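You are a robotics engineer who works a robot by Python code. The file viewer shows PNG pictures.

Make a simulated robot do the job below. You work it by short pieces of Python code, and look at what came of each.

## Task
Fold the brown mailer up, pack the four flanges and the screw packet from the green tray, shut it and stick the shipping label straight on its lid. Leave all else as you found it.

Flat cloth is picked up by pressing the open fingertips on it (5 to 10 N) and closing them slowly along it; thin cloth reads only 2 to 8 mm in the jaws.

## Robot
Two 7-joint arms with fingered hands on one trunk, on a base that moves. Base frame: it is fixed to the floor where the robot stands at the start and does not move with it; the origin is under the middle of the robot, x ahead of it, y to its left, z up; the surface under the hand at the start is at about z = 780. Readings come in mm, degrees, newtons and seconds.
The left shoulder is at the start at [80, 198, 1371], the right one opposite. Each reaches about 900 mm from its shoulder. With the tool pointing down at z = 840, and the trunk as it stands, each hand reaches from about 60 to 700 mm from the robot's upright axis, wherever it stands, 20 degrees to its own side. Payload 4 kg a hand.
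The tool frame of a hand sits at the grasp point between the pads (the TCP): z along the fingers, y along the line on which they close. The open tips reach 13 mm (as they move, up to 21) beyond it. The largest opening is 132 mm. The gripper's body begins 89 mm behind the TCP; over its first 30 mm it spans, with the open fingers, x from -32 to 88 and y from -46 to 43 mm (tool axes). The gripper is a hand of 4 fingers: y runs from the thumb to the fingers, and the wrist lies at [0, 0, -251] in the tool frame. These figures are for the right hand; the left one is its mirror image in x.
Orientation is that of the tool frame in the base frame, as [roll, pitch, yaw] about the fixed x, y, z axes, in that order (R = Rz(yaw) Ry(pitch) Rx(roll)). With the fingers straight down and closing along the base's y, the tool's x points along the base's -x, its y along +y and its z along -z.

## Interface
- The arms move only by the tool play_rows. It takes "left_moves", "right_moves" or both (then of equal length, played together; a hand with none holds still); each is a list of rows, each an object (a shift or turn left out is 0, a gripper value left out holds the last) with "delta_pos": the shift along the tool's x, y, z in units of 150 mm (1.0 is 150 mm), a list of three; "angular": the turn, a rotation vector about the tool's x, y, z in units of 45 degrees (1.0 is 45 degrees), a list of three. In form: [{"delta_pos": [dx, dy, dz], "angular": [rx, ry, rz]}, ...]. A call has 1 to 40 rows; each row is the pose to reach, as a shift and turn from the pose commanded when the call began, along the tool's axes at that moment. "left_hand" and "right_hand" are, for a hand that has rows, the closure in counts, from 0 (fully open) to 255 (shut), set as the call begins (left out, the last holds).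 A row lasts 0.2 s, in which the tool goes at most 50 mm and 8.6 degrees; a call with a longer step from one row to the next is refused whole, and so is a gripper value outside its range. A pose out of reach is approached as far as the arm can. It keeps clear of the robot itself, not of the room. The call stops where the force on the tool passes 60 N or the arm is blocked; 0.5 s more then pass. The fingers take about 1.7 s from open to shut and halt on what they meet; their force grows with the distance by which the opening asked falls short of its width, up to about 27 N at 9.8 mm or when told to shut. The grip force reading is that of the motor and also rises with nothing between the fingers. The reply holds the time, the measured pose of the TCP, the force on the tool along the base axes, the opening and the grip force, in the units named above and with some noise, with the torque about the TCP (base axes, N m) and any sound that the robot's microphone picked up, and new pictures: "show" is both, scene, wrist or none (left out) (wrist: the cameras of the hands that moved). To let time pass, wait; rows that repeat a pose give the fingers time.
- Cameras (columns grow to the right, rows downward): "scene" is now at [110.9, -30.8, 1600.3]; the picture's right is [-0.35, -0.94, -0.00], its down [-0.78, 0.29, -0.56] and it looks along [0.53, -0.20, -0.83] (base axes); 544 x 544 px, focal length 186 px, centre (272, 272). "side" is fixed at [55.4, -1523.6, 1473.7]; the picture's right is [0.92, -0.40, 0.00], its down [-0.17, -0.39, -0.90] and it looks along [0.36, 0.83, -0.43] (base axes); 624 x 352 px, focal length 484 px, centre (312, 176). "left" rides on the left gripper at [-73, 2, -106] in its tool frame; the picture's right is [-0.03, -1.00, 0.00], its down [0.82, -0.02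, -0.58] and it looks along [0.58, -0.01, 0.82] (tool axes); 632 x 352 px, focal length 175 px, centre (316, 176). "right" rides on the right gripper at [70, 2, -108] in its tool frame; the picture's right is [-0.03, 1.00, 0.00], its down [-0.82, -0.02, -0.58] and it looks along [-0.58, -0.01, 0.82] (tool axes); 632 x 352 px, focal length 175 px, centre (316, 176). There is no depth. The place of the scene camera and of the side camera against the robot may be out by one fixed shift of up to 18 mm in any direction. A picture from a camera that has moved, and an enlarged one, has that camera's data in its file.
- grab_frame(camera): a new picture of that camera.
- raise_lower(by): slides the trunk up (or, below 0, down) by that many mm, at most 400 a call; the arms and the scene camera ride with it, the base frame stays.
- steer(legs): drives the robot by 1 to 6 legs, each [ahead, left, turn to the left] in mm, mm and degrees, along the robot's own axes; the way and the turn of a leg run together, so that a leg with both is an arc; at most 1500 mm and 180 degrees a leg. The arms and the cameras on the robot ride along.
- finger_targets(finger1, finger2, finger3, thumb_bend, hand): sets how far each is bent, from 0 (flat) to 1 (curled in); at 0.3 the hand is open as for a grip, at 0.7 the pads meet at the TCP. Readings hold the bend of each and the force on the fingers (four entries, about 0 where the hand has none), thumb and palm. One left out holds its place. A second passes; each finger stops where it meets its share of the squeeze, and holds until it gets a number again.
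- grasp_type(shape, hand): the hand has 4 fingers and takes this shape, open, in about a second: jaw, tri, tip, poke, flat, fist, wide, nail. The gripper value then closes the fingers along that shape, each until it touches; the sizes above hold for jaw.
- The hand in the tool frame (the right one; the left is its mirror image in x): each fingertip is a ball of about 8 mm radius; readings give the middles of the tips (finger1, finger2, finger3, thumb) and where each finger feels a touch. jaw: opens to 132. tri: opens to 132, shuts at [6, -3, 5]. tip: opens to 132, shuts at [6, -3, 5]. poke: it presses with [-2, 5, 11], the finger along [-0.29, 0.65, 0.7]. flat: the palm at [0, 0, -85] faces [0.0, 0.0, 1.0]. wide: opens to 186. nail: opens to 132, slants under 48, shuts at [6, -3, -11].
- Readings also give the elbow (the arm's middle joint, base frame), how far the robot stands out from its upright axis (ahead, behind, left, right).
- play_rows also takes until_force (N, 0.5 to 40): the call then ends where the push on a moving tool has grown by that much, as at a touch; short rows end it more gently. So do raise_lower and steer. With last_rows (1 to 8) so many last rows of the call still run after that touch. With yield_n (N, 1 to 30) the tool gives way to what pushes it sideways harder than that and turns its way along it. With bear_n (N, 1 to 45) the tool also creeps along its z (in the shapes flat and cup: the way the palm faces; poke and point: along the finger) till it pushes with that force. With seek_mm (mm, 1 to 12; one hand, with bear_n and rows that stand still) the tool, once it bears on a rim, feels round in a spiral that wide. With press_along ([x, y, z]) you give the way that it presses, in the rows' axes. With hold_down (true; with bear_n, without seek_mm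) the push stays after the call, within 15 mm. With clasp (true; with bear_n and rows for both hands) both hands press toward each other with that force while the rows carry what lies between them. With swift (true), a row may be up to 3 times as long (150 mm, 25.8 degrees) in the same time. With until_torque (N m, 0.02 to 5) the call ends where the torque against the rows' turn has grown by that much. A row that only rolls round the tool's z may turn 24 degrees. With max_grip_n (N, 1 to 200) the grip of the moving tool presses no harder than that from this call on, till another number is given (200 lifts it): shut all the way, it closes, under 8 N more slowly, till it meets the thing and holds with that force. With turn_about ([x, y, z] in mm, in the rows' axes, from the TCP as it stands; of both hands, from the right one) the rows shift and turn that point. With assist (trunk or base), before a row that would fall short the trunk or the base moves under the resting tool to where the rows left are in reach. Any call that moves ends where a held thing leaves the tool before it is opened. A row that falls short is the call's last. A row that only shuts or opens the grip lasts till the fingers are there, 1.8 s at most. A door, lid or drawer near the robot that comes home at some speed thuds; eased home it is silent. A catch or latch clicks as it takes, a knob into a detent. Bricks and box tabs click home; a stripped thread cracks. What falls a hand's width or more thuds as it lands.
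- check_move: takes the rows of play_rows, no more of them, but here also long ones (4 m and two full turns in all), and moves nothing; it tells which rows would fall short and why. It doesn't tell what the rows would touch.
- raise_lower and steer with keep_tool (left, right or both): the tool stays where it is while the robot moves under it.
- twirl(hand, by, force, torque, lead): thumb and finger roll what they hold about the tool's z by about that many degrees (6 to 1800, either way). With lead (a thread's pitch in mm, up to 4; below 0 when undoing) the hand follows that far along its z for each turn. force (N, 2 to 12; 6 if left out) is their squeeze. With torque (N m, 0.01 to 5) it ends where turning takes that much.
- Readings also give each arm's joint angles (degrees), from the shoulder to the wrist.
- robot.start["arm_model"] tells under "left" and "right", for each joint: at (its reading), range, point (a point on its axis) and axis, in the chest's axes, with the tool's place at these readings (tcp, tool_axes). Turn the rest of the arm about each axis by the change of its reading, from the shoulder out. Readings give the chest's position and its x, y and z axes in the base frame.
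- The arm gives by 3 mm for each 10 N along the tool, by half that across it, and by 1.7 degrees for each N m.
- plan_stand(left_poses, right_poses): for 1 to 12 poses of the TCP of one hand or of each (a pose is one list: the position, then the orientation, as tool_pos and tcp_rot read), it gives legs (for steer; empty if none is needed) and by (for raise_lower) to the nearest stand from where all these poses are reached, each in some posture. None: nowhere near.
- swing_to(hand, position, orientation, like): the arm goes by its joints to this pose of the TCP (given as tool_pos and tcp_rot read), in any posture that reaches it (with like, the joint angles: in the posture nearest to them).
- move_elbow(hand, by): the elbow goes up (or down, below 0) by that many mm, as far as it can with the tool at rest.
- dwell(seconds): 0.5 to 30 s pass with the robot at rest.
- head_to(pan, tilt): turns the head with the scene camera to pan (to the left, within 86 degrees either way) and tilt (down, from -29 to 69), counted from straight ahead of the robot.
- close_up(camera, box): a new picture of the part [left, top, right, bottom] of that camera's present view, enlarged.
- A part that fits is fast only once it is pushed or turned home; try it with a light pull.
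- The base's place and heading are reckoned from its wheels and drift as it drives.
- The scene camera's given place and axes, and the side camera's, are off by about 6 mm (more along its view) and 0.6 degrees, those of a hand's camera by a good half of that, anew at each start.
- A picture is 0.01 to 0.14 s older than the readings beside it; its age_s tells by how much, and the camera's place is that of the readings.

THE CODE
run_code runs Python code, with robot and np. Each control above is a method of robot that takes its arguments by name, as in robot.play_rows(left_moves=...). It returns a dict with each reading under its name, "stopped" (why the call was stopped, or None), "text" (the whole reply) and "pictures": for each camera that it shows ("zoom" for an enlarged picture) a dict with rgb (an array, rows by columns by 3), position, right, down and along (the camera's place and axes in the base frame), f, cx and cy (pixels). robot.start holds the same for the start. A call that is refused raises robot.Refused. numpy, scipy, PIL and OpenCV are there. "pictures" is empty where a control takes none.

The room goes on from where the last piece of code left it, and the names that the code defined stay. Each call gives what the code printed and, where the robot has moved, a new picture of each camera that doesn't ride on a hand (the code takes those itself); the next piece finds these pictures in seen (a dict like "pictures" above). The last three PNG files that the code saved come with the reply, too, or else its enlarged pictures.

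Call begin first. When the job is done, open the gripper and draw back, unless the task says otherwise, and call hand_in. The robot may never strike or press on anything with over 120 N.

Request:
begin()

```text
The code runs in /workdir/runs/start0.
time: 0.0
left_tool_pos: [388.2, 19.0, 952.4]
left_tcp_rot: [179.9, -0.1, 179.9]
left_ft_force: [0.1, -0.4, 0.0]
left_wrist_torque: [0.0, 0.02, -0.02]
left_grip_width: 131.8
left_finger_force: 0.2
left_shape: jaw
left_bend: [0.3, 0.3, 0.3, 0.3]
left_finger forces: [0.0, 0.1, 0.1, 0.1, 0.1, 0.1]
left_fingertips: [[-17.8, 73.8, 5.9], [18.4, 74.2, 4.8], [18.2, -74.3, 4.5], [-17.8, -74.3, 5.0]]
left_joint angles: [-30.0, -19.5, 53.5, 83.8, 106.5, 163.2, -133.6]
left_elbow: [139.9, 162.8, 1093.2]
right_tool_pos: [195.1, -465.7, 951.5]
right_tcp_rot: [-180.0, -0.1, -179.9]
right_ft_force: [-1.0, 0.2, -0.1]
right_wrist_torque: [0.01, 0.01, -0.02]
right_grip_width: 132.0
right_finger_force: 0.0
right_shape: jaw
right_bend: [0.3, 0.3, 0.3, 0.3]
right_finger forces: [0.0, 0.0, 0.0, 0.0, 0.1, 0.0]
right_fingertips: [[18.0, 73.9, 4.3], [-17.4, 74.1, 5.3], [-18.0, -73.4, 4.9], [17.9, -74.0, 5.0]]
right_joint angles: [66.9, -43.2, 71.3, 85.1, 118.8, 149.2, -38.1]
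right_elbow: [78.1, -192.7, 1117.0]
trunk travel left (down, up): [-780.0, 60.0]
robot x, y, heading: [-0.2, 1.4, -0.1]
stands out: [483.0, 275.0, 303.0, 549.0]
chest position: [0.8, -1.5, 1371.1]
chest axes: [[1.0, 0.0, -0.0009], [0.0, 1.0, 0.0008], [0.0009, -0.0008, 1.0]]
head pan, tilt: [-20.4, 55.8]
at 0 s; pictures: scene, side
```

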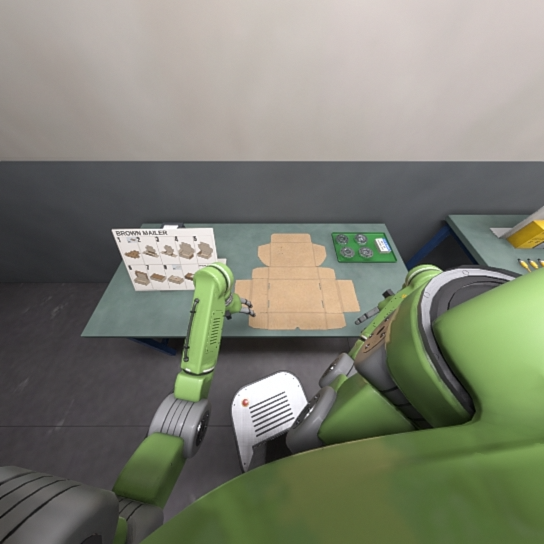

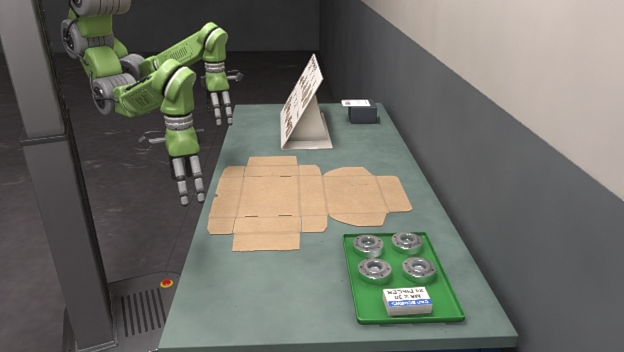

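```python
import json
print({k:(v if k not in('pictures','text','arm_model') else None) for k,v in robot.start.items()})
print(robot.start['arm_model'])
from PIL import Image
def save(p,name,scale=1):
    im=Image.fromarray(p['rgb'])
    if scale!=1: im=im.resize((int(im.width*scale),int(im.height*scale)),Image.LANCZOS)
    im.save(name)
r=robot.close_up(camera='scene',box=[105,215,225,305]); save(r['pictures']['zoom'],'a.png')
print({k:v for k,v in r['pictures']['zoom'].items() if k!='rgb'}, r['pictures']['zoom']['rgb'].shape)
r=robot.close_up(camera='scene',box=[225,215,405,345]); save(r['pictures']['zoom'],'b.png')
r=robot.close_up(camera='side',box=[190,130,430,270]); save(r['pictures']['zoom'],'c.png')
```

```text
{'stopped': None, 'text': None, 'time': 0.0, 'left_tool_pos': [388.2, 19.0, 952.4], 'left_tcp_rot': [179.9, -0.1, 179.9], 'left_ft_force': [0.1, -0.4, 0.0], 'left_wrist_torque': [0.0, 0.02, -0.02], 'left_grip_width': 131.8, 'left_finger_force': 0.2, 'left_shape': 'jaw', 'left_bend': [0.3, 0.3, 0.3, 0.3], 'left_finger forces': [0.0, 0.1, 0.1, 0.1, 0.1, 0.1], 'left_fingertips': [[-17.8, 73.8, 5.9], [18.4, 74.2, 4.8], [18.2, -74.3, 4.5], [-17.8, -74.3, 5.0]], 'left_joint angles': [-30.0, -19.5, 53.5, 83.8, 106.5, 163.2, -133.6], 'left_elbow': [139.9, 162.8, 1093.2], 'right_tool_pos': [195.1, -465.7, 951.5], 'right_tcp_rot': [-180.0, -0.1, -179.9], 'right_ft_force': [-1.0, 0.2, -0.1], 'right_wrist_torque': [0.01, 0.01, -0.02], 'right_grip_width': 132.0, 'right_finger_force': 0.0, 'right_shape': 'jaw', 'right_bend': [0.3, 0.3, 0.3, 0.3], 'right_finger forces': [0.0, 0.0, 0.0, 0.0, 0.1, 0.0], 'right_fingertips': [[18.0, 73.9, 4.3], [-17.4, 74.1, 5.3], [-18.0, -73.4, 4.9], [17.9, -74.0, 5.0]], 'right_joint angles': [66.9, -43.2, 71.3, 85.1, 118.8, 149.2, -38.1],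 'right_elbow': [78.1, -192.7, 1117.0], 'trunk travel left (down, up)': [-780.0, 60.0], 'robot x, y, heading': [-0.2, 1.4, -0.1], 'stands out': [483.0, 275.0, 303.0, 549.0], 'chest position': [0.8, -1.5, 1371.1], 'chest axes': [[1.0, 0.0, -0.0009], [0.0, 1.0, 0.0008], [0.0009, -0.0008, 1.0]], 'head pan, tilt': [-20.4, 55.8], 'pictures': None, 'arm_model': None}
{'left': {'at': [-29.96, -19.47, 53.53, 83.83, 106.45, 163.2, -133.58], 'range': [[-107.0, 107.0], [-66.0, 124.0], [-26.0, 95.0], [2.0, 147.0], [-164.0, 164.0], [-164.0, 164.0], [-172.0, 172.0]], 'point': [[78.6, 198.7, 100.1], [78.7, 198.6, 0.1], [30.4, 226.4, -158.3], [137.8, 164.4, -277.1], [227.2, 112.9, -263.2], [386.0, 21.4, -165.9], [386.0, 21.4, -235.9]], 'axis': [[-0.0009, 0.0008, 1.0], [-0.4994, -0.8664, 0.0002], [-0.4994, -0.8664, 0.0002], [-0.4994, -0.8664, 0.0002], [-0.7653, 0.4411, -0.4688], [-0.5976, 0.6276, 0.499], [-0.0011, 0.0008, 1.0]], 'slides': [False, False, False, False, False, False, False], 'tcp': [386.2, 21.2, -417.3], 'tool_axes': [[-1.0, 0.0, -0.0011], [0.0, 1.0, -0.0008], [0.0011, -0.0008, -1.0]]}, 'right': {'at': [66.87, -43.16, 71.31, 85.07, 118.81, 149.23, -38.06], 'range': [[-107.0, 107.0], [-66.0, 124.0], [-26.0, 95.0], [2.0, 147.0], [-164.0, 164.0], [-164.0, 164.0], [-172.0, 172.0]], 'point': [[78.6, -196.4, 100.4], [78.7, -196.5, 0.4], [33.7, -90.9, -122.3], [77.4, -193.1, -253.2], [118.2, -288.7, -247.7], [193.1, -464.0, -165.8], [193.1, -464.0, -235.8]], 'axis': [[0.0009, -0.0008, -1.0], [-0.9196, -0.3927, -0.0006], [-0.9196, -0.3927, -0.0006], [-0.9196, -0.3927, -0.0006], [0.3606, -0.8449, 0.3952], [0.6822, -0.5343, -0.4991], [0.0009, -0.0009, -1.0]], 'slides': [False, False, False, False, False, False, False], 'tcp': [193.3, -464.2, -417.1], 'tool_axes': [[-1.0, 0.0, -0.0009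], [0.0, 1.0, -0.0009], [0.0009, -0.0009, -1.0]]}}
{'position': array([ 110.9,  -30.8, 1600.3]), 'right': array([-3.489e-01, -9.372e-01, -4.000e-04]), 'down': array([-0.7752,  0.2888, -0.5618]), 'along': array([ 0.5266, -0.1957, -0.8273]), 'f': 845.4, 'cx': 757.1, 'cy': 326.4, 'age_s': 0.022} (544, 544, 3)
at 0 s; pictures: a.png, b.png, c.png
```

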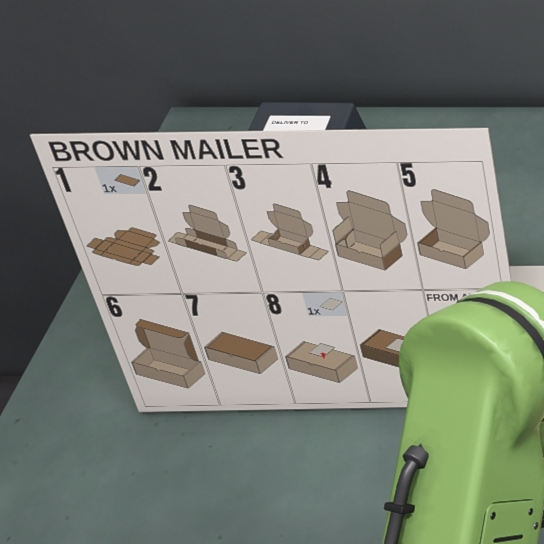

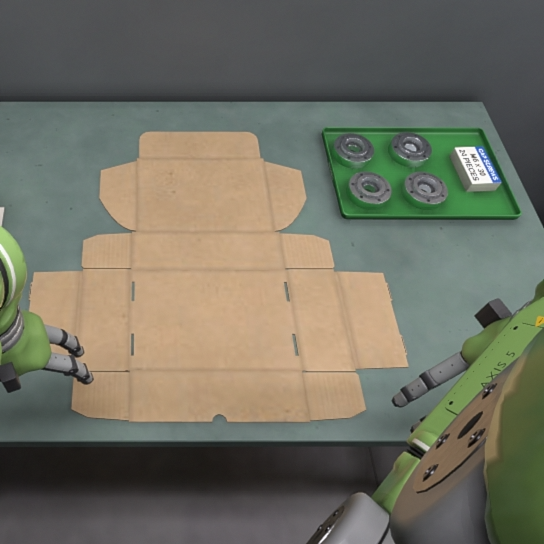

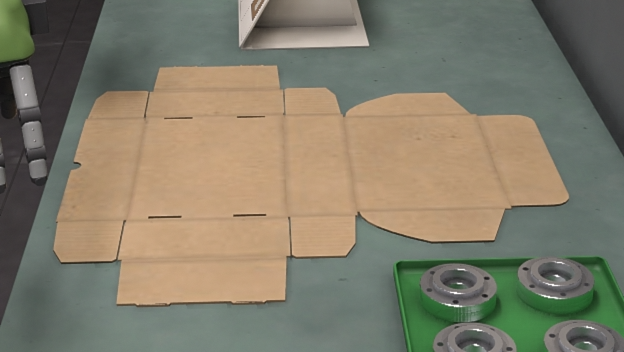

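```python
r=robot.close_up(camera='scene',box=[115,232,165,268]); save(r['pictures']['zoom'],'a.png',1.6)
r=robot.close_up(camera='scene',box=[155,232,220,268]); save(r['pictures']['zoom'],'b.png',1.6)
r=robot.close_up(camera='scene',box=[125,260,205,295]); save(r['pictures']['zoom'],'c.png',1.6)
```

```text
at 0 s; pictures: a.png, b.png, c.png
```

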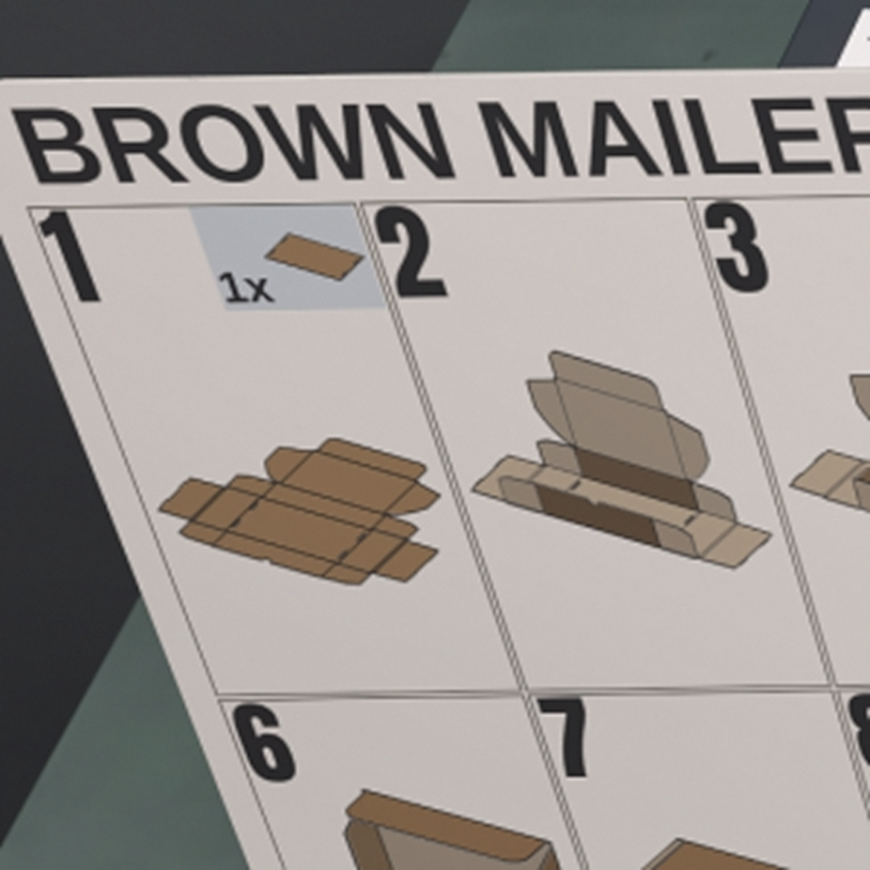

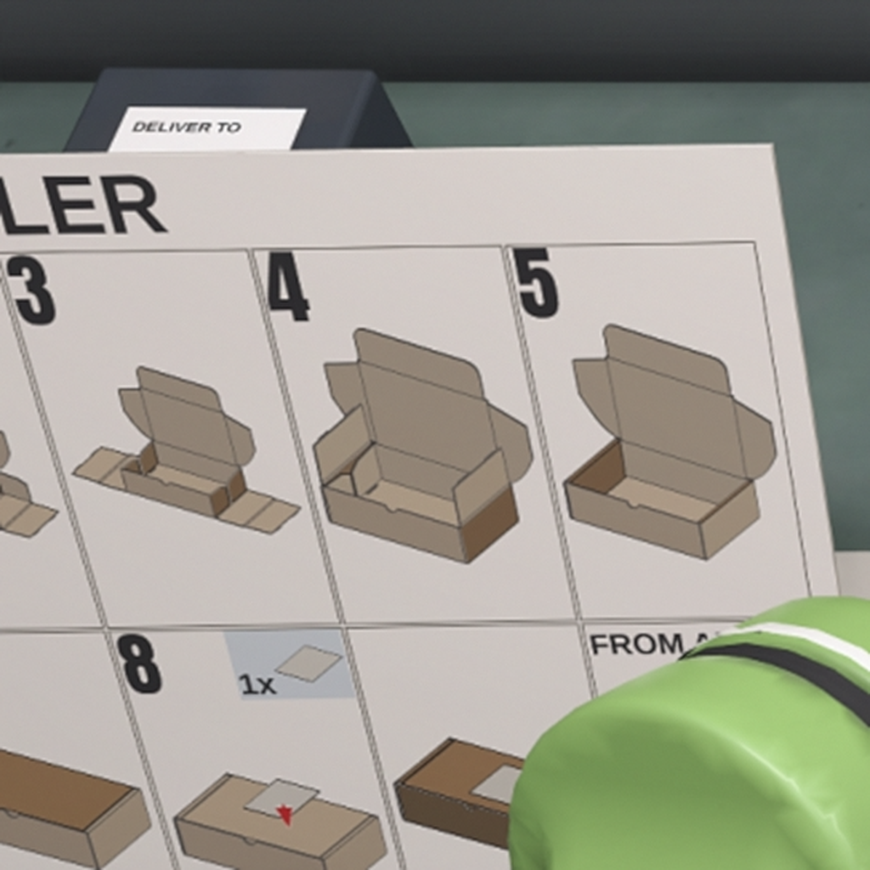

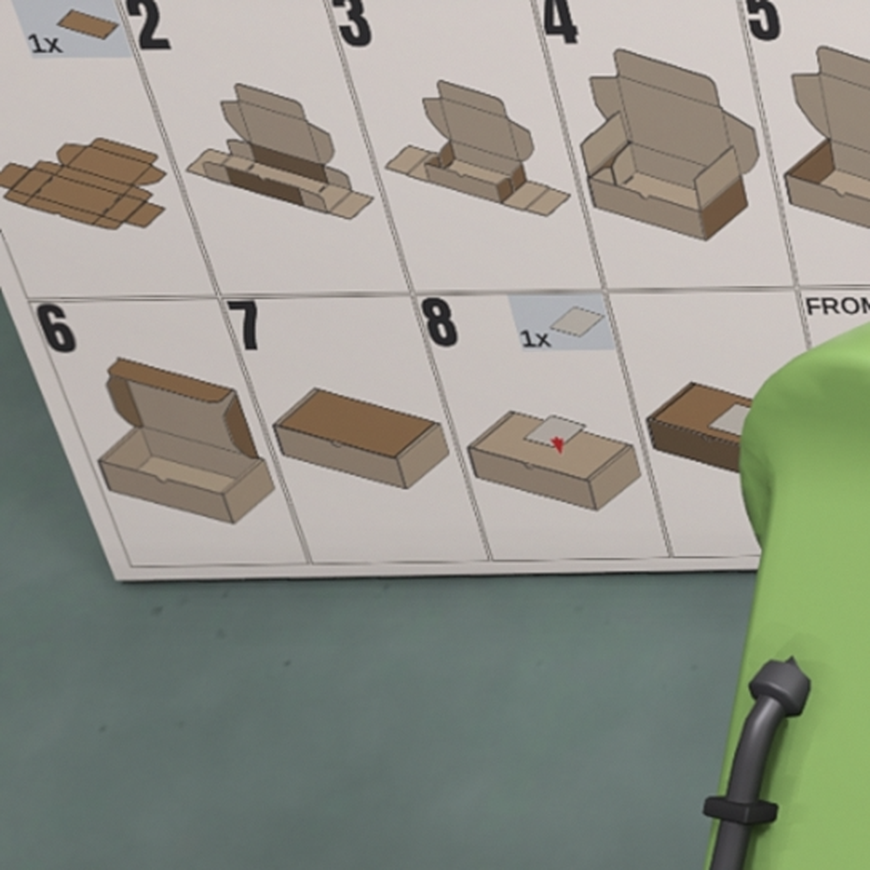

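```python
import cv2
from scipy.spatial.transform import Rotation as Rot
np.set_printoptions(precision=1,suppress=True,linewidth=160)
def ray(p,u,v):
    d=np.array(p['along'])+np.array(p['right'])*(u-p['cx'])/p['f']+np.array(p['down'])*(v-p['cy'])/p['f']
    return np.array(p['position'],float),d/np.linalg.norm(d)
def onz(p,u,v,z):
    o,d=ray(p,u,v); return o+d*(z-o[2])/d[2]
def proj(p,X):
    X=np.array(X,float)-np.array(p['position']); a=X@np.array(p['along'])
    return np.array([p['cx']+p['f']*(X@np.array(p['right']))/a,p['cy']+p['f']*(X@np.array(p['down']))/a])
def zoom(cam,box,name=None,scale=1):
    p=robot.close_up(camera=cam,box=[int(b) for b in box])['pictures']['zoom']
    if name: save(p,name,scale)
    return p
pb=zoom('scene',[225,215,405,345])
ps=zoom('side',[190,130,430,270])
for n,(u,v) in dict(fl=(131,371),fr=(304,370),bl=(132,268),br=(285,268),frontL=(129,421),frontR=(310,421),backL=(134,233),backR=(280,233),lidL=(139,158),lidR=(262,158),tuckL=(141,132),tuckR=(257,132),sideR_f=(408,367),sideR_b=(384,272),sideL_b=(33,272),tableedge1=(50,442),tableedge2=(380,442),tableback=(200,101),tablebackR=(483,101)).items():
    print(n,onz(pb,u,v,780))
print()
for n,(u,v) in dict(fl=(145,118),fr=(126,219),bl=(285,116),br=(288,216),backL=(345,116),backR=(356,213),lidL=(476,115),lidR=(509,207),sideR_f=(117,304),sideR_b=(286,300),sideL_b=(277,66),sideL_f=(160,68)).items():
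    print(n,onz(ps,u,v,780))
s=robot.start['pictures']['scene']
for uv in [(82,336),(147,223),(385,223),(131,291),(112,229)]: print(onz(s,*uv,780))
```

```text
fl [ 425.1 -129.5  780. ]
fr [ 334.1 -378.6  780. ]
bl [ 599.7 -194.1  780. ]
br [ 508.  -440.3  780. ]
frontL [ 354.1 -100.8  780. ]
frontR [ 262.1 -347.7  780. ]
backL [ 668.1 -222.6  780. ]
backR [ 576.8 -467.6  780. ]
lidL [ 835.8 -294.   780. ]
lidR [ 751.1 -521.4  780. ]
tuckL [ 902.  -322.8  780. ]
tuckR [ 819.1 -545.   780. ]
sideR_f [ 282.5 -530.9  780. ]
sideR_b [ 441.8 -595.   780. ]
sideL_b [651.2 -32.8 780. ]
tableedge1 [365.2  14.8 780. ]
tableedge2 [ 201. -426.  780.]
tableback [ 945.2 -473.3  780. ]
tablebackR [  734.  -1039.9   780. ]

fl [ 422.7 -102.2  780. ]
fr [ 329.2 -349.1  780. ]
bl [ 594.9 -170.1  780. ]
br [ 499.2 -415.4  780. ]
backL [ 667.9 -201.7  780. ]
backR [ 572.7 -439.8  780. ]
lidL [ 829. -268.  780.]
lidR [ 739.5 -497.1  780. ]
sideR_f [ 276.1 -509.2  780. ]
sideR_b [ 434.1 -569.9  780. ]
sideL_b [647.6  -8.9 780. ]
sideL_f [489.5  51.5 780. ]
[606.5 659.6 780. ]
[1274.9  399.7  780. ]
[  736.9 -1043.5   780. ]
[770.9 472.3 780. ]
[1292.6  606.4  780. ]
at 0 s; pictures: 008_zoom.png, 009_zoom.png
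```

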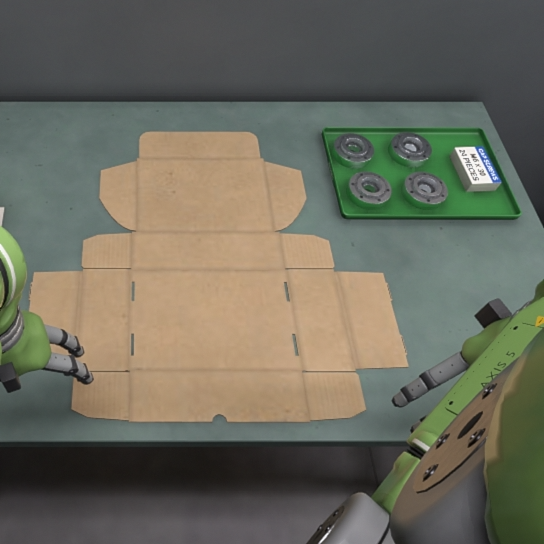

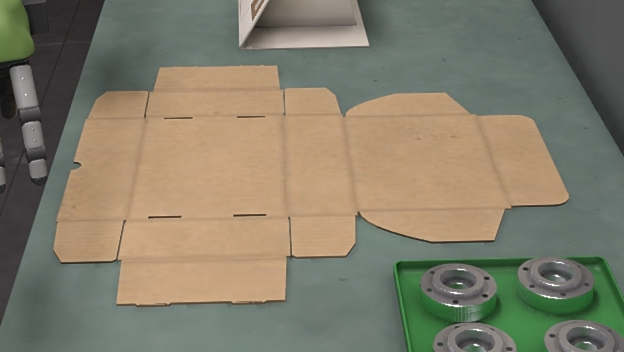

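```python
r=robot.steer(legs=[[0,0,-20.3],[10,-105,0]])
print(r['text'])
r=robot.head_to(pan=0,tilt=56)
print(r['text'])
```

```text
time: 2.9
left_tool_pos: [342.1, -220.1, 951.3]
left_tcp_rot: [179.7, 0.0, 159.5]
left_ft_force: [0.1, -0.1, 0.2]
left_wrist_torque: [0.02, 0.0, -0.03]
left_grip_width: 131.8
left_finger_force: 0.0
left_shape: jaw
left_bend: [0.3, 0.3, 0.3, 0.3]
left_finger forces: [0.1, 0.0, 0.0, 0.0, 0.1, 0.0]
left_fingertips: [[-17.8, 73.8, 5.9], [18.4, 74.2, 4.8], [18.2, -74.3, 4.5], [-17.8, -74.3, 5.0]]
left_joint angles: [-30.0, -19.4, 53.6, 83.6, 106.4, 163.2, -133.6]
left_elbow: [161.7, 3.6, 1094.1]
right_tool_pos: [-8.3, -608.6, 951.3]
right_tcp_rot: [179.7, -0.1, 159.4]
right_ft_force: [0.1, 0.1, 0.0]
right_wrist_torque: [0.03, -0.05, 0.01]
right_grip_width: 132.0
right_finger_force: 0.1
right_shape: jaw
right_bend: [0.3, 0.3, 0.3, 0.3]
right_finger forces: [0.0, 0.0, 0.0, 0.0, 0.0, 0.0]
right_fingertips: [[18.0, 73.9, 4.3], [-17.4, 74.1, 5.3], [-18.0, -73.4, 4.9], [17.9, -74.0, 5.0]]
right_joint angles: [66.9, -43.1, 71.4, 84.8, 118.7, 149.3, -38.2]
right_elbow: [-20.5, -310.1, 1113.6]
trunk travel left (down, up): [-780.0, 60.0]
robot x, y, heading: [-30.2, -97.3, -20.5]
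stands out: [483.0, 275.0, 299.0, 551.0]
chest position: [-29.2, -105.5, 1370.4]
chest axes: [[0.9368, -0.3499, -0.0012], [0.3499, 0.9368, 0.0035], [-0.0001, -0.0037, 1.0]]
head pan, tilt: [-20.4, 55.7]
time: 4.1
left_tool_pos: [342.7, -218.1, 951.6]
left_tcp_rot: [179.9, -0.1, 159.5]
left_ft_force: [-1.4, -0.7, -0.3]
left_wrist_torque: [-0.01, -0.04, -0.02]
left_grip_width: 131.8
left_finger_force: 0.0
left_shape: jaw
left_bend: [0.3, 0.3, 0.3, 0.3]
left_finger forces: [0.1, 0.1, 0.0, 0.0, 0.1, 0.1]
left_fingertips: [[-17.8, 73.8, 5.9], [18.4, 74.2, 4.8], [18.2, -74.3, 4.5], [-17.8, -74.3, 5.0]]
left_joint angles: [-30.0, -19.4, 53.6, 83.7, 106.4, 163.2, -133.6]
left_elbow: [159.7, 4.6, 1092.4]
right_tool_pos: [-7.7, -605.7, 953.3]
right_tcp_rot: [179.9, -0.1, 159.4]
right_ft_force: [0.5, 0.4, -0.3]
right_wrist_torque: [-0.02, 0.02, -0.02]
right_grip_width: 132.0
right_finger_force: 0.0
right_shape: jaw
right_bend: [0.3, 0.3, 0.3, 0.3]
right_finger forces: [0.0, 0.1, 0.0, 0.0, 0.0, 0.0]
right_fingertips: [[18.0, 73.9, 4.3], [-17.4, 74.1, 5.3], [-18.0, -73.4, 4.9], [17.9, -74.0, 5.0]]
right_joint angles: [66.9, -43.1, 71.4, 84.9, 118.7, 149.3, -38.1]
right_elbow: [-20.5, -310.1, 1113.6]
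trunk travel left (down, up): [-780.0, 60.0]
robot x, y, heading: [-30.2, -97.1, -20.5]
stands out: [483.0, 275.0, 302.0, 549.0]
chest position: [-27.5, -101.3, 1370.5]
chest axes: [[0.9369, -0.3497, -0.001], [0.3497, 0.9369, 0.0009], [0.0006, -0.0012, 1.0]]
head pan, tilt: [0.1, 56.0]
at 4 s; pictures: scene, side
```

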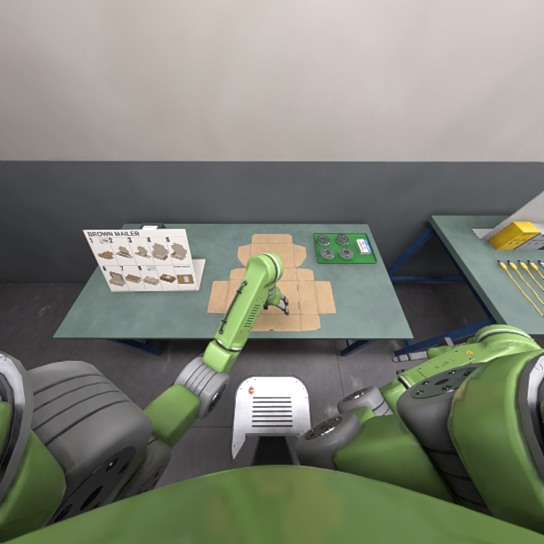

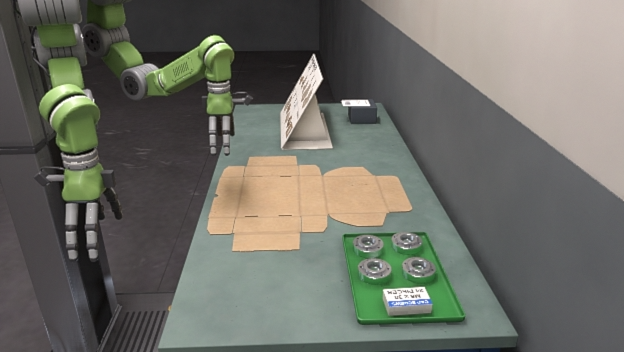

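```python
zoom('scene',[145,255,200,292],'a.png',1.5)
zoom('side',[325,85,395,135],'b.png',1.5)
zoom('side',[20,140,160,270],'c.png',1.5)
```

```text
at 4 s; pictures: a.png, b.png, c.png
```

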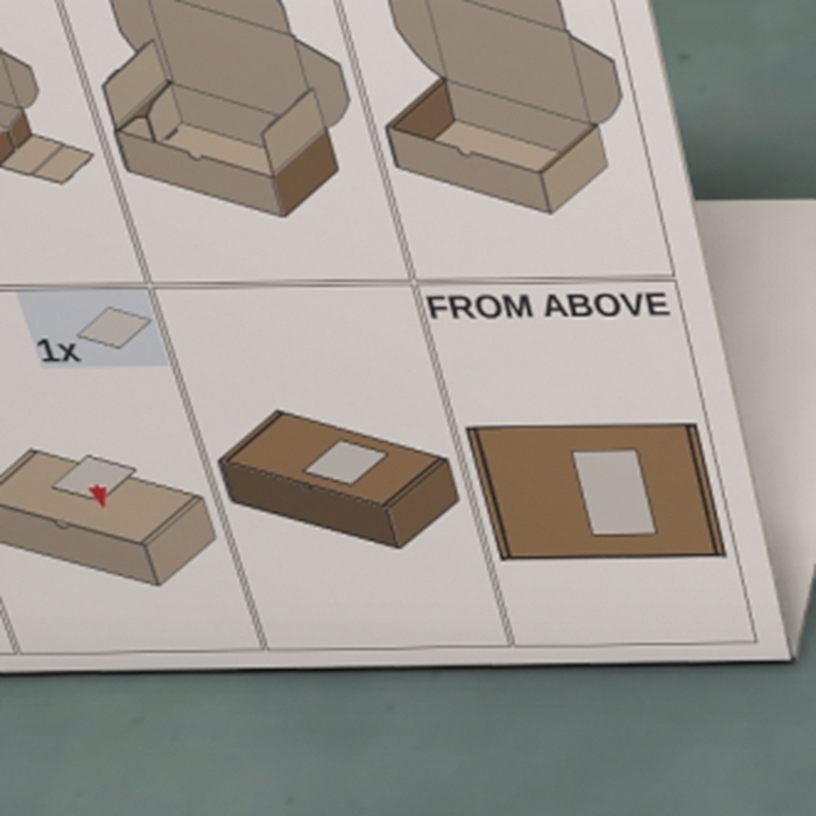

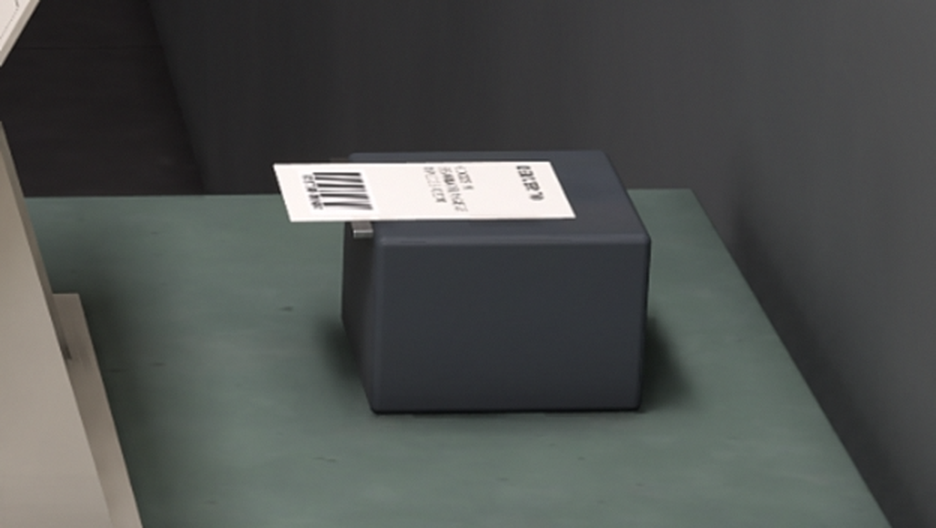

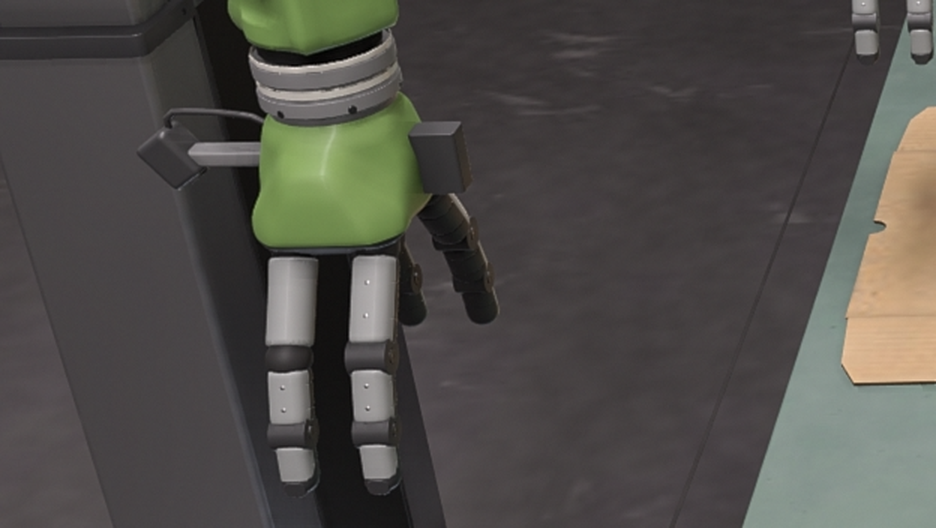

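```python
p=robot.grab_frame(camera='left')['pictures']['left']; save(p,'a.png',2)
p=robot.grab_frame(camera='right')['pictures']['right']; save(p,'b.png',2)
zoom('side',[200,150,280,255],'c.png',1.5)
```

```text
at 4 s; pictures: a.png, b.png, c.png
```

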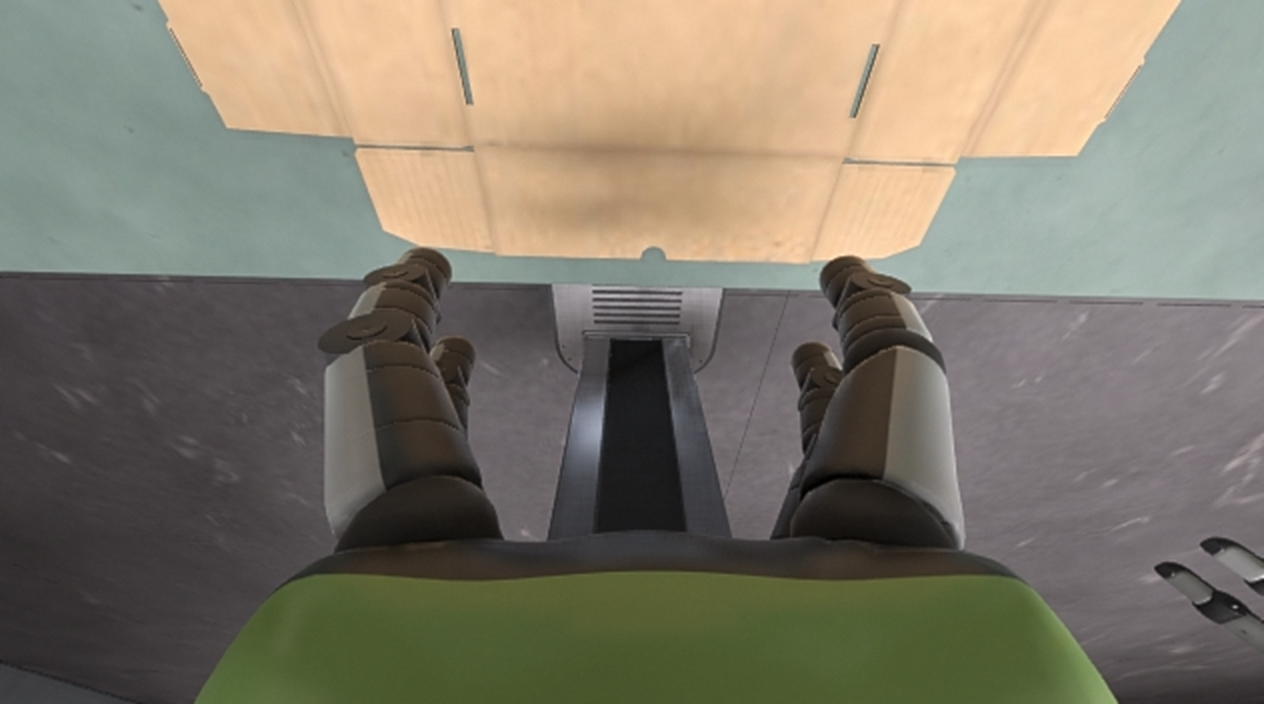

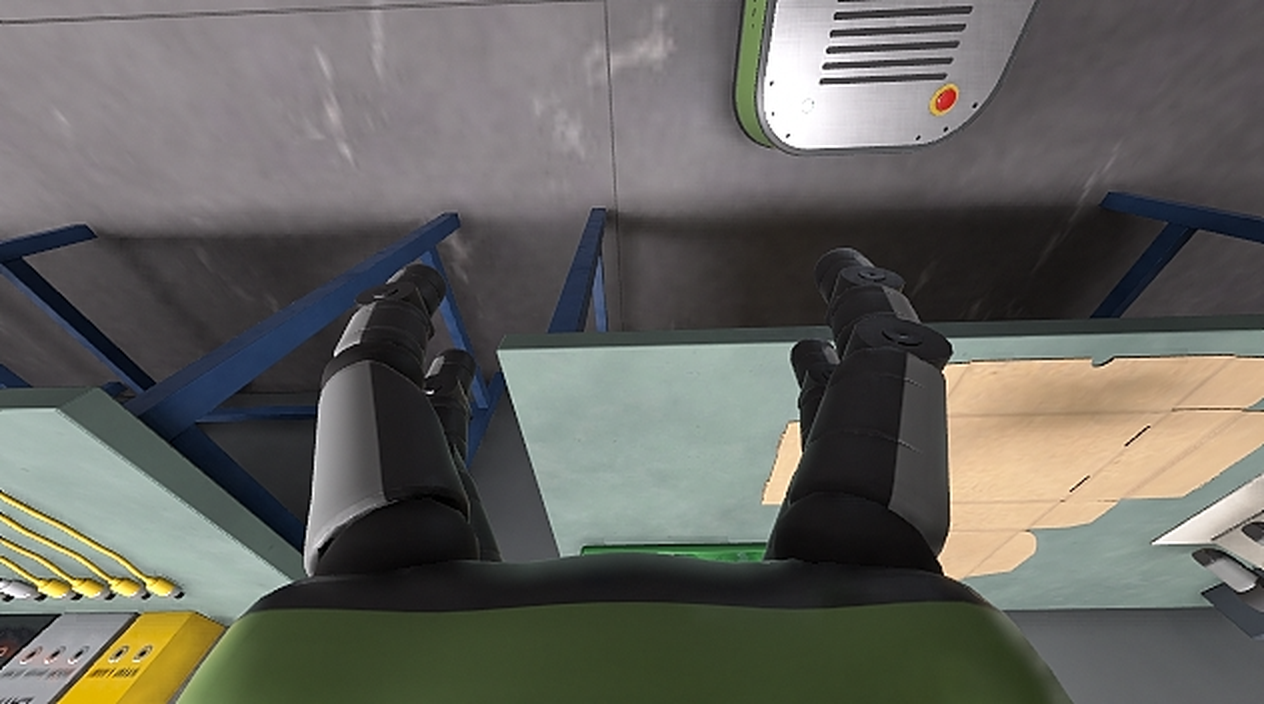

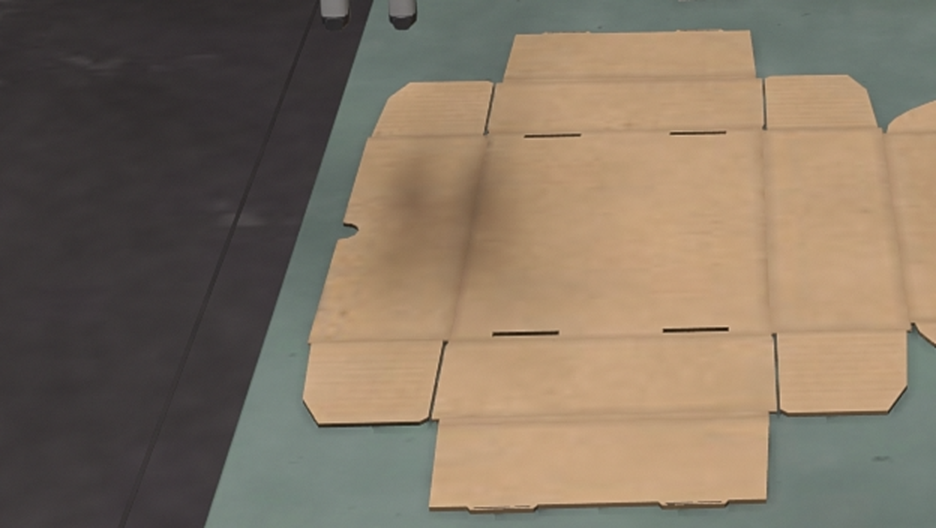

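```python
lib=r'''
import numpy as np, cv2
from PIL import Image, ImageDraw
from scipy.spatial.transform import Rotation as Rot, Slerp
TH=np.radians(-20.4)
RT=Rot.from_euler('z',TH).as_matrix()   # T -> world
def w2t(p): return RT.T@np.array(p,float)
def t2w(p): return RT@np.array(p,float)
def Rx(a): return Rot.from_euler('x',a,degrees=True).as_matrix()
def Ry(a): return Rot.from_euler('y',a,degrees=True).as_matrix()
def Rz(a): return Rot.from_euler('z',a,degrees=True).as_matrix()
R0=np.diag([-1.,1,-1])
def down(yaw=0): return Rz(yaw)@R0
def A(*a): return np.array(a,float)
S={}
def upd(r):
    S.update({k:v for k,v in r.items() if k not in ('pictures',)})
    return r
def pose(h):
    return w2t(S[h+'_tool_pos']), RT.T@Rot.from_euler('xyz',S[h+'_tcp_rot'],degrees=True).as_matrix()
def force(h): return w2t(S[h+'_ft_force'])
def tips(h):
    p,R=pose(h); return np.array([p+R@np.array(t) for t in S[h+'_fingertips']])
CMD={}
def cmdpose(h):
    p,R=pose(h); f=R.T@force(h)
    f=np.where(np.abs(f)<1.5,0,f)
    pe=p-R@(f*A(.15,.15,.3))
    if h in CMD and CMD[h] is not None:
        pc,Rc=CMD[h]
        if np.linalg.norm(pc-pe)<2.0 and np.degrees(Rot.from_matrix(Rc.T@R).magnitude())<1.0: return pc,Rc
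    return pe,R
def wpose(p,R): return list(t2w(p)), list(Rot.from_matrix(RT@R).as_euler('xyz',degrees=True))
def rep(hs=('left','right'),t=False):
    if isinstance(hs,str): hs=[hs]
    for h in hs:
        p,R=pose(h)
        print(h[0].upper(),'p',p,'z',np.round(R[:,2]*100),'y',np.round(R[:,1]*100),'F',force(h),'w',S[h+'_grip_width'],'gf',S[h+'_finger_force'],'ff',S[h+'_finger forces'])
        if t: print('   tips',tips(h).round(1).tolist(),'q',S[h+'_joint angles'])
def notes(r):
    keys=set(k for k in robot.start.keys())
    out=[]
    for l in r['text'].split('\n'):
        k=l.split(':')[0]
        if k not in keys: out.append(l)
    if r.get('stopped'): out.append('STOPPED: '+str(r['stopped']))
    if out: print('  >>',' | '.join(out))
def nsteps(a,b,step,ang):
    return max(1,int(np.ceil(max(np.linalg.norm(b[0]-a[0])/step,np.degrees(Rot.from_matrix(a[1].T@b[1]).magnitude())/ang)-1e-6)))
def lerp(a,b,s):
    rv=Rot.from_matrix(a[1].T@b[1]).as_rotvec()
    return a[0]+(b[0]-a[0])*s, a[1]@Rot.from_rotvec(rv*s).as_matrix()
def torow(c,t):
    return {'delta_pos':[float(x) for x in c[1].T@(t[0]-c[0])/150],'angular':[float(x) for x in np.degrees(Rot.from_matrix(c[1].T@t[1]).as_rotvec())/45]}
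def normwp(h,W):
    if isinstance(W,tuple) or (isinstance(W,np.ndarray) and W.ndim==1): W=[W]
    out=[];R=cmdpose(h)[1]
    for w in W:
        if isinstance(w,tuple): p,R=np.array(w[0],float),w[1]
        else: p=np.array(w,float)
        out.append((p,R))
    return out
def go(L=None,R=None,step=35,ang=7,hold=0,lh=None,rh=None,quiet=False,**kw):
    W={}
    if L is not None: W['left']=normwp('left',L)
    if R is not None: W['right']=normwp('right',R)
    n=max(len(w) for w in W.values())
    for h in W: W[h]=W[h]+[W[h][-1]]*(n-len(W[h]))
    cur={h:cmdpose(h) for h in W}; P={h:[] for h in W}; prev=dict(cur)
    for i in range(n):
        k=max(nsteps(prev[h],W[h][i],step,ang) for h in W)
        for h in W:
            P[h]+=[lerp(prev[h],W[h][i],(j+1)/k) for j in range(k)]; prev[h]=W[h][i]
    for h in W: P[h]+=[P[h][-1]]*hold
    N=len(P[list(W)[0]]); i=0
    while i<N:
        j=min(N,i+40)
        for m in range(i,j):
            if any(np.degrees(Rot.from_matrix(cur[h][1].T@P[h][m][1]).magnitude())>170 for h in W): j=m;break
        a=dict(kw)
        for h in W: a[h+'_moves']=[torow(cur[h],t) for t in P[h][i:j]]
        if lh is not None: a['left_hand']=int(lh)
        if rh is not None: a['right_hand']=int(rh)
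        r=upd(robot.play_rows(**a)); notes(r)
        for h in W: cur[h]=P[h][j-1]; CMD[h]=None if (r['stopped'] or 'bear_n' in kw or 'yield_n' in kw) else cur[h]
        if r['stopped']: break
        if j<N and any(np.linalg.norm(pose(h)[0]-cur[h][0])>15 for h in W): print('  off track'); break
        i=j
    if not quiet: rep(list(W))
    return r
def mv(h,W,g=None,**kw):
    return go(L=W,lh=g,**kw) if h=='left' else go(R=W,rh=g,**kw)
def rel(h,d,**kw):
    p,R=cmdpose(h); return mv(h,(p+np.array(d,float),R),**kw)
def grip(h,g,n=1,**kw):
    a={h+'_moves':[{}]*n,h+'_hand':int(g)}; a.update(kw)
    r=upd(robot.play_rows(**a)); notes(r); rep(h); return r
def chk(h,W):
    W=normwp(h,W); c=cmdpose(h)
    r=robot.check_move(**{h+'_moves':[torow(c,t) for t in W]}); print(r['text']); return r
def swing(h,p,R,like=None):
    a,b=wpose(np.array(p,float),R); kw={} if like is None else {'like':[float(x) for x in like]}
    r=upd(robot.swing_to(hand=h,position=[float(x) for x in a],orientation=[float(x) for x in b],**kw)); notes(r); CMD[h]=None; rep(h); return r
def shape(h,s):
    r=upd(robot.grasp_type(shape=s,hand=h)); notes(r); return r
def fing(h,f1=None,f2=None,f3=None,th=None):
    a={k:float(v) for k,v in dict(finger1=f1,finger2=f2,finger3=f3,thumb_bend=th).items() if v is not None}
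    r=upd(robot.finger_targets(hand=h,**a)); notes(r); return r
def wait(s=0.5):
    r=upd(robot.dwell(seconds=s)); notes(r); return r
def camT(p):
    q=dict(p)
    for k in ('position','right','down','along'): q[k]=w2t(p[k])
    return q
def pic(cam,name=None,scale=1):
    p=camT(robot.grab_frame(camera=cam)['pictures'][cam])
    if name: save(p,name,scale)
    return p
def zoom(cam,box,name=None,scale=1):
    p=camT(robot.close_up(camera=cam,box=[int(b) for b in box])['pictures']['zoom'])
    if name: save(p,name,scale)
    return p
def tri(*obs):
    M=np.zeros((3,3));b=np.zeros(3)
    for p,u,v in obs:
        o,d=ray(p,u,v);Q=np.eye(3)-np.outer(d,d);M+=Q;b+=Q@o
    return np.linalg.solve(M,b)
'''
open('lib.py','w').write(lib); exec(lib)
wait(0.5); rep(t=True)
ims=[]
for s in ['flat','poke','tip','nail','fist','wide','tri','jaw']:
    r=shape('right',s); print(s,r['right_fingertips'],r['right_bend'],r['right_grip_width'])
    ims.append(cv2.resize(pic('right')['rgb'],None,fx=.8,fy=.8))
Image.fromarray(np.vstack([np.hstack(ims[i:i+2]) for i in range(0,8,2)])).save('a.png')
```

```text
>> left_mean force: [0.11, 0.36, -0.1] | right_mean force: [-0.1, 0.12, 0.19]
L p [397.2 -84.9 951.6] z [  -0.    0. -100.] y [  0. 100.   0.] F [-0.3  0.2 -0.3] w 131.8 gf 0.1 ff [0.1, 0.0, 0.0, 0.1, 0.0, 0.0]
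   tips [[415.1, -11.1, 945.8], [378.9, -10.6, 947.0], [378.9, -159.1, 947.0], [414.9, -159.2, 946.4]] q [-30.0, -19.4, 53.6, 83.7, 106.4, 163.2, -133.6]
R p [ 203.9 -570.3  953.4] z [  -0.    0. -100.] y [  0. 100.   0.] F [-0.1  0.3 -0.4] w 132.0 gf 0.1 ff [0.0, 0.1, 0.0, 0.0, 0.0, 0.1]
   tips [[186.1, -496.3, 949.3], [221.5, -496.3, 948.2], [221.6, -643.8, 948.3], [185.7, -644.2, 948.3]] q [66.9, -43.1, 71.4, 84.9, 118.7, 149.3, -38.1]
flat [[18.2, 35.1, 16.5], [-17.7, 14.7, 15.3], [-18.3, -16.0, 14.4], [18.1, 24.2, 0.7]] [0.49, 0.61, 0.61, 0.72] 0.1
poke [[17.6, 9.6, -28.8], [-19.0, 8.6, -31.5], [-18.0, -9.0, -32.4], [1.1, 2.9, 4.9]] [0.8, 0.81, 0.81, 0.32] 0.1
tip [[18.0, 72.6, 5.8], [-18.1, 72.5, 4.9], [-18.0, -72.4, 5.2], [16.8, -72.6, 6.2]] [0.31, 0.31, 0.31, 0.31] 128.1
nail [[19.2, 74.1, 4.6], [-18.3, 74.6, 5.1], [-18.3, -72.9, 5.1], [18.1, -74.2, 5.8]] [0.3, 0.3, 0.3, 0.31] 131.1
fist [[18.2, 0.0, 8.0], [-17.7, 3.2, 8.2], [-17.4, -3.4, 8.5], [18.8, -6.2, 1.8]] [0.72, 0.71, 0.71, 0.69] 0.2
wide [[17.7, 81.6, 1.2], [-17.9, 75.9, 4.0], [-19.0, -74.4, 5.1], [18.5, -89.7, -6.3]] [0.23, 0.29, 0.3, 0.35] 120.9
tri [[18.8, 75.2, 5.3], [-18.0, 75.2, 4.8], [-18.2, -74.8, 5.4], [17.8, -74.1, 5.2]] [0.29, 0.29, 0.29, 0.17] 132.0
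jaw [[18.5, 74.2, 5.1], [-18.0, 75.2, 4.8], [-17.7, -75.2, 4.9], [17.8, -74.1, 5.2]] [0.3, 0.29, 0.3, 0.29] 132.0
at 13 s; pictures: scene, side, a.png
```

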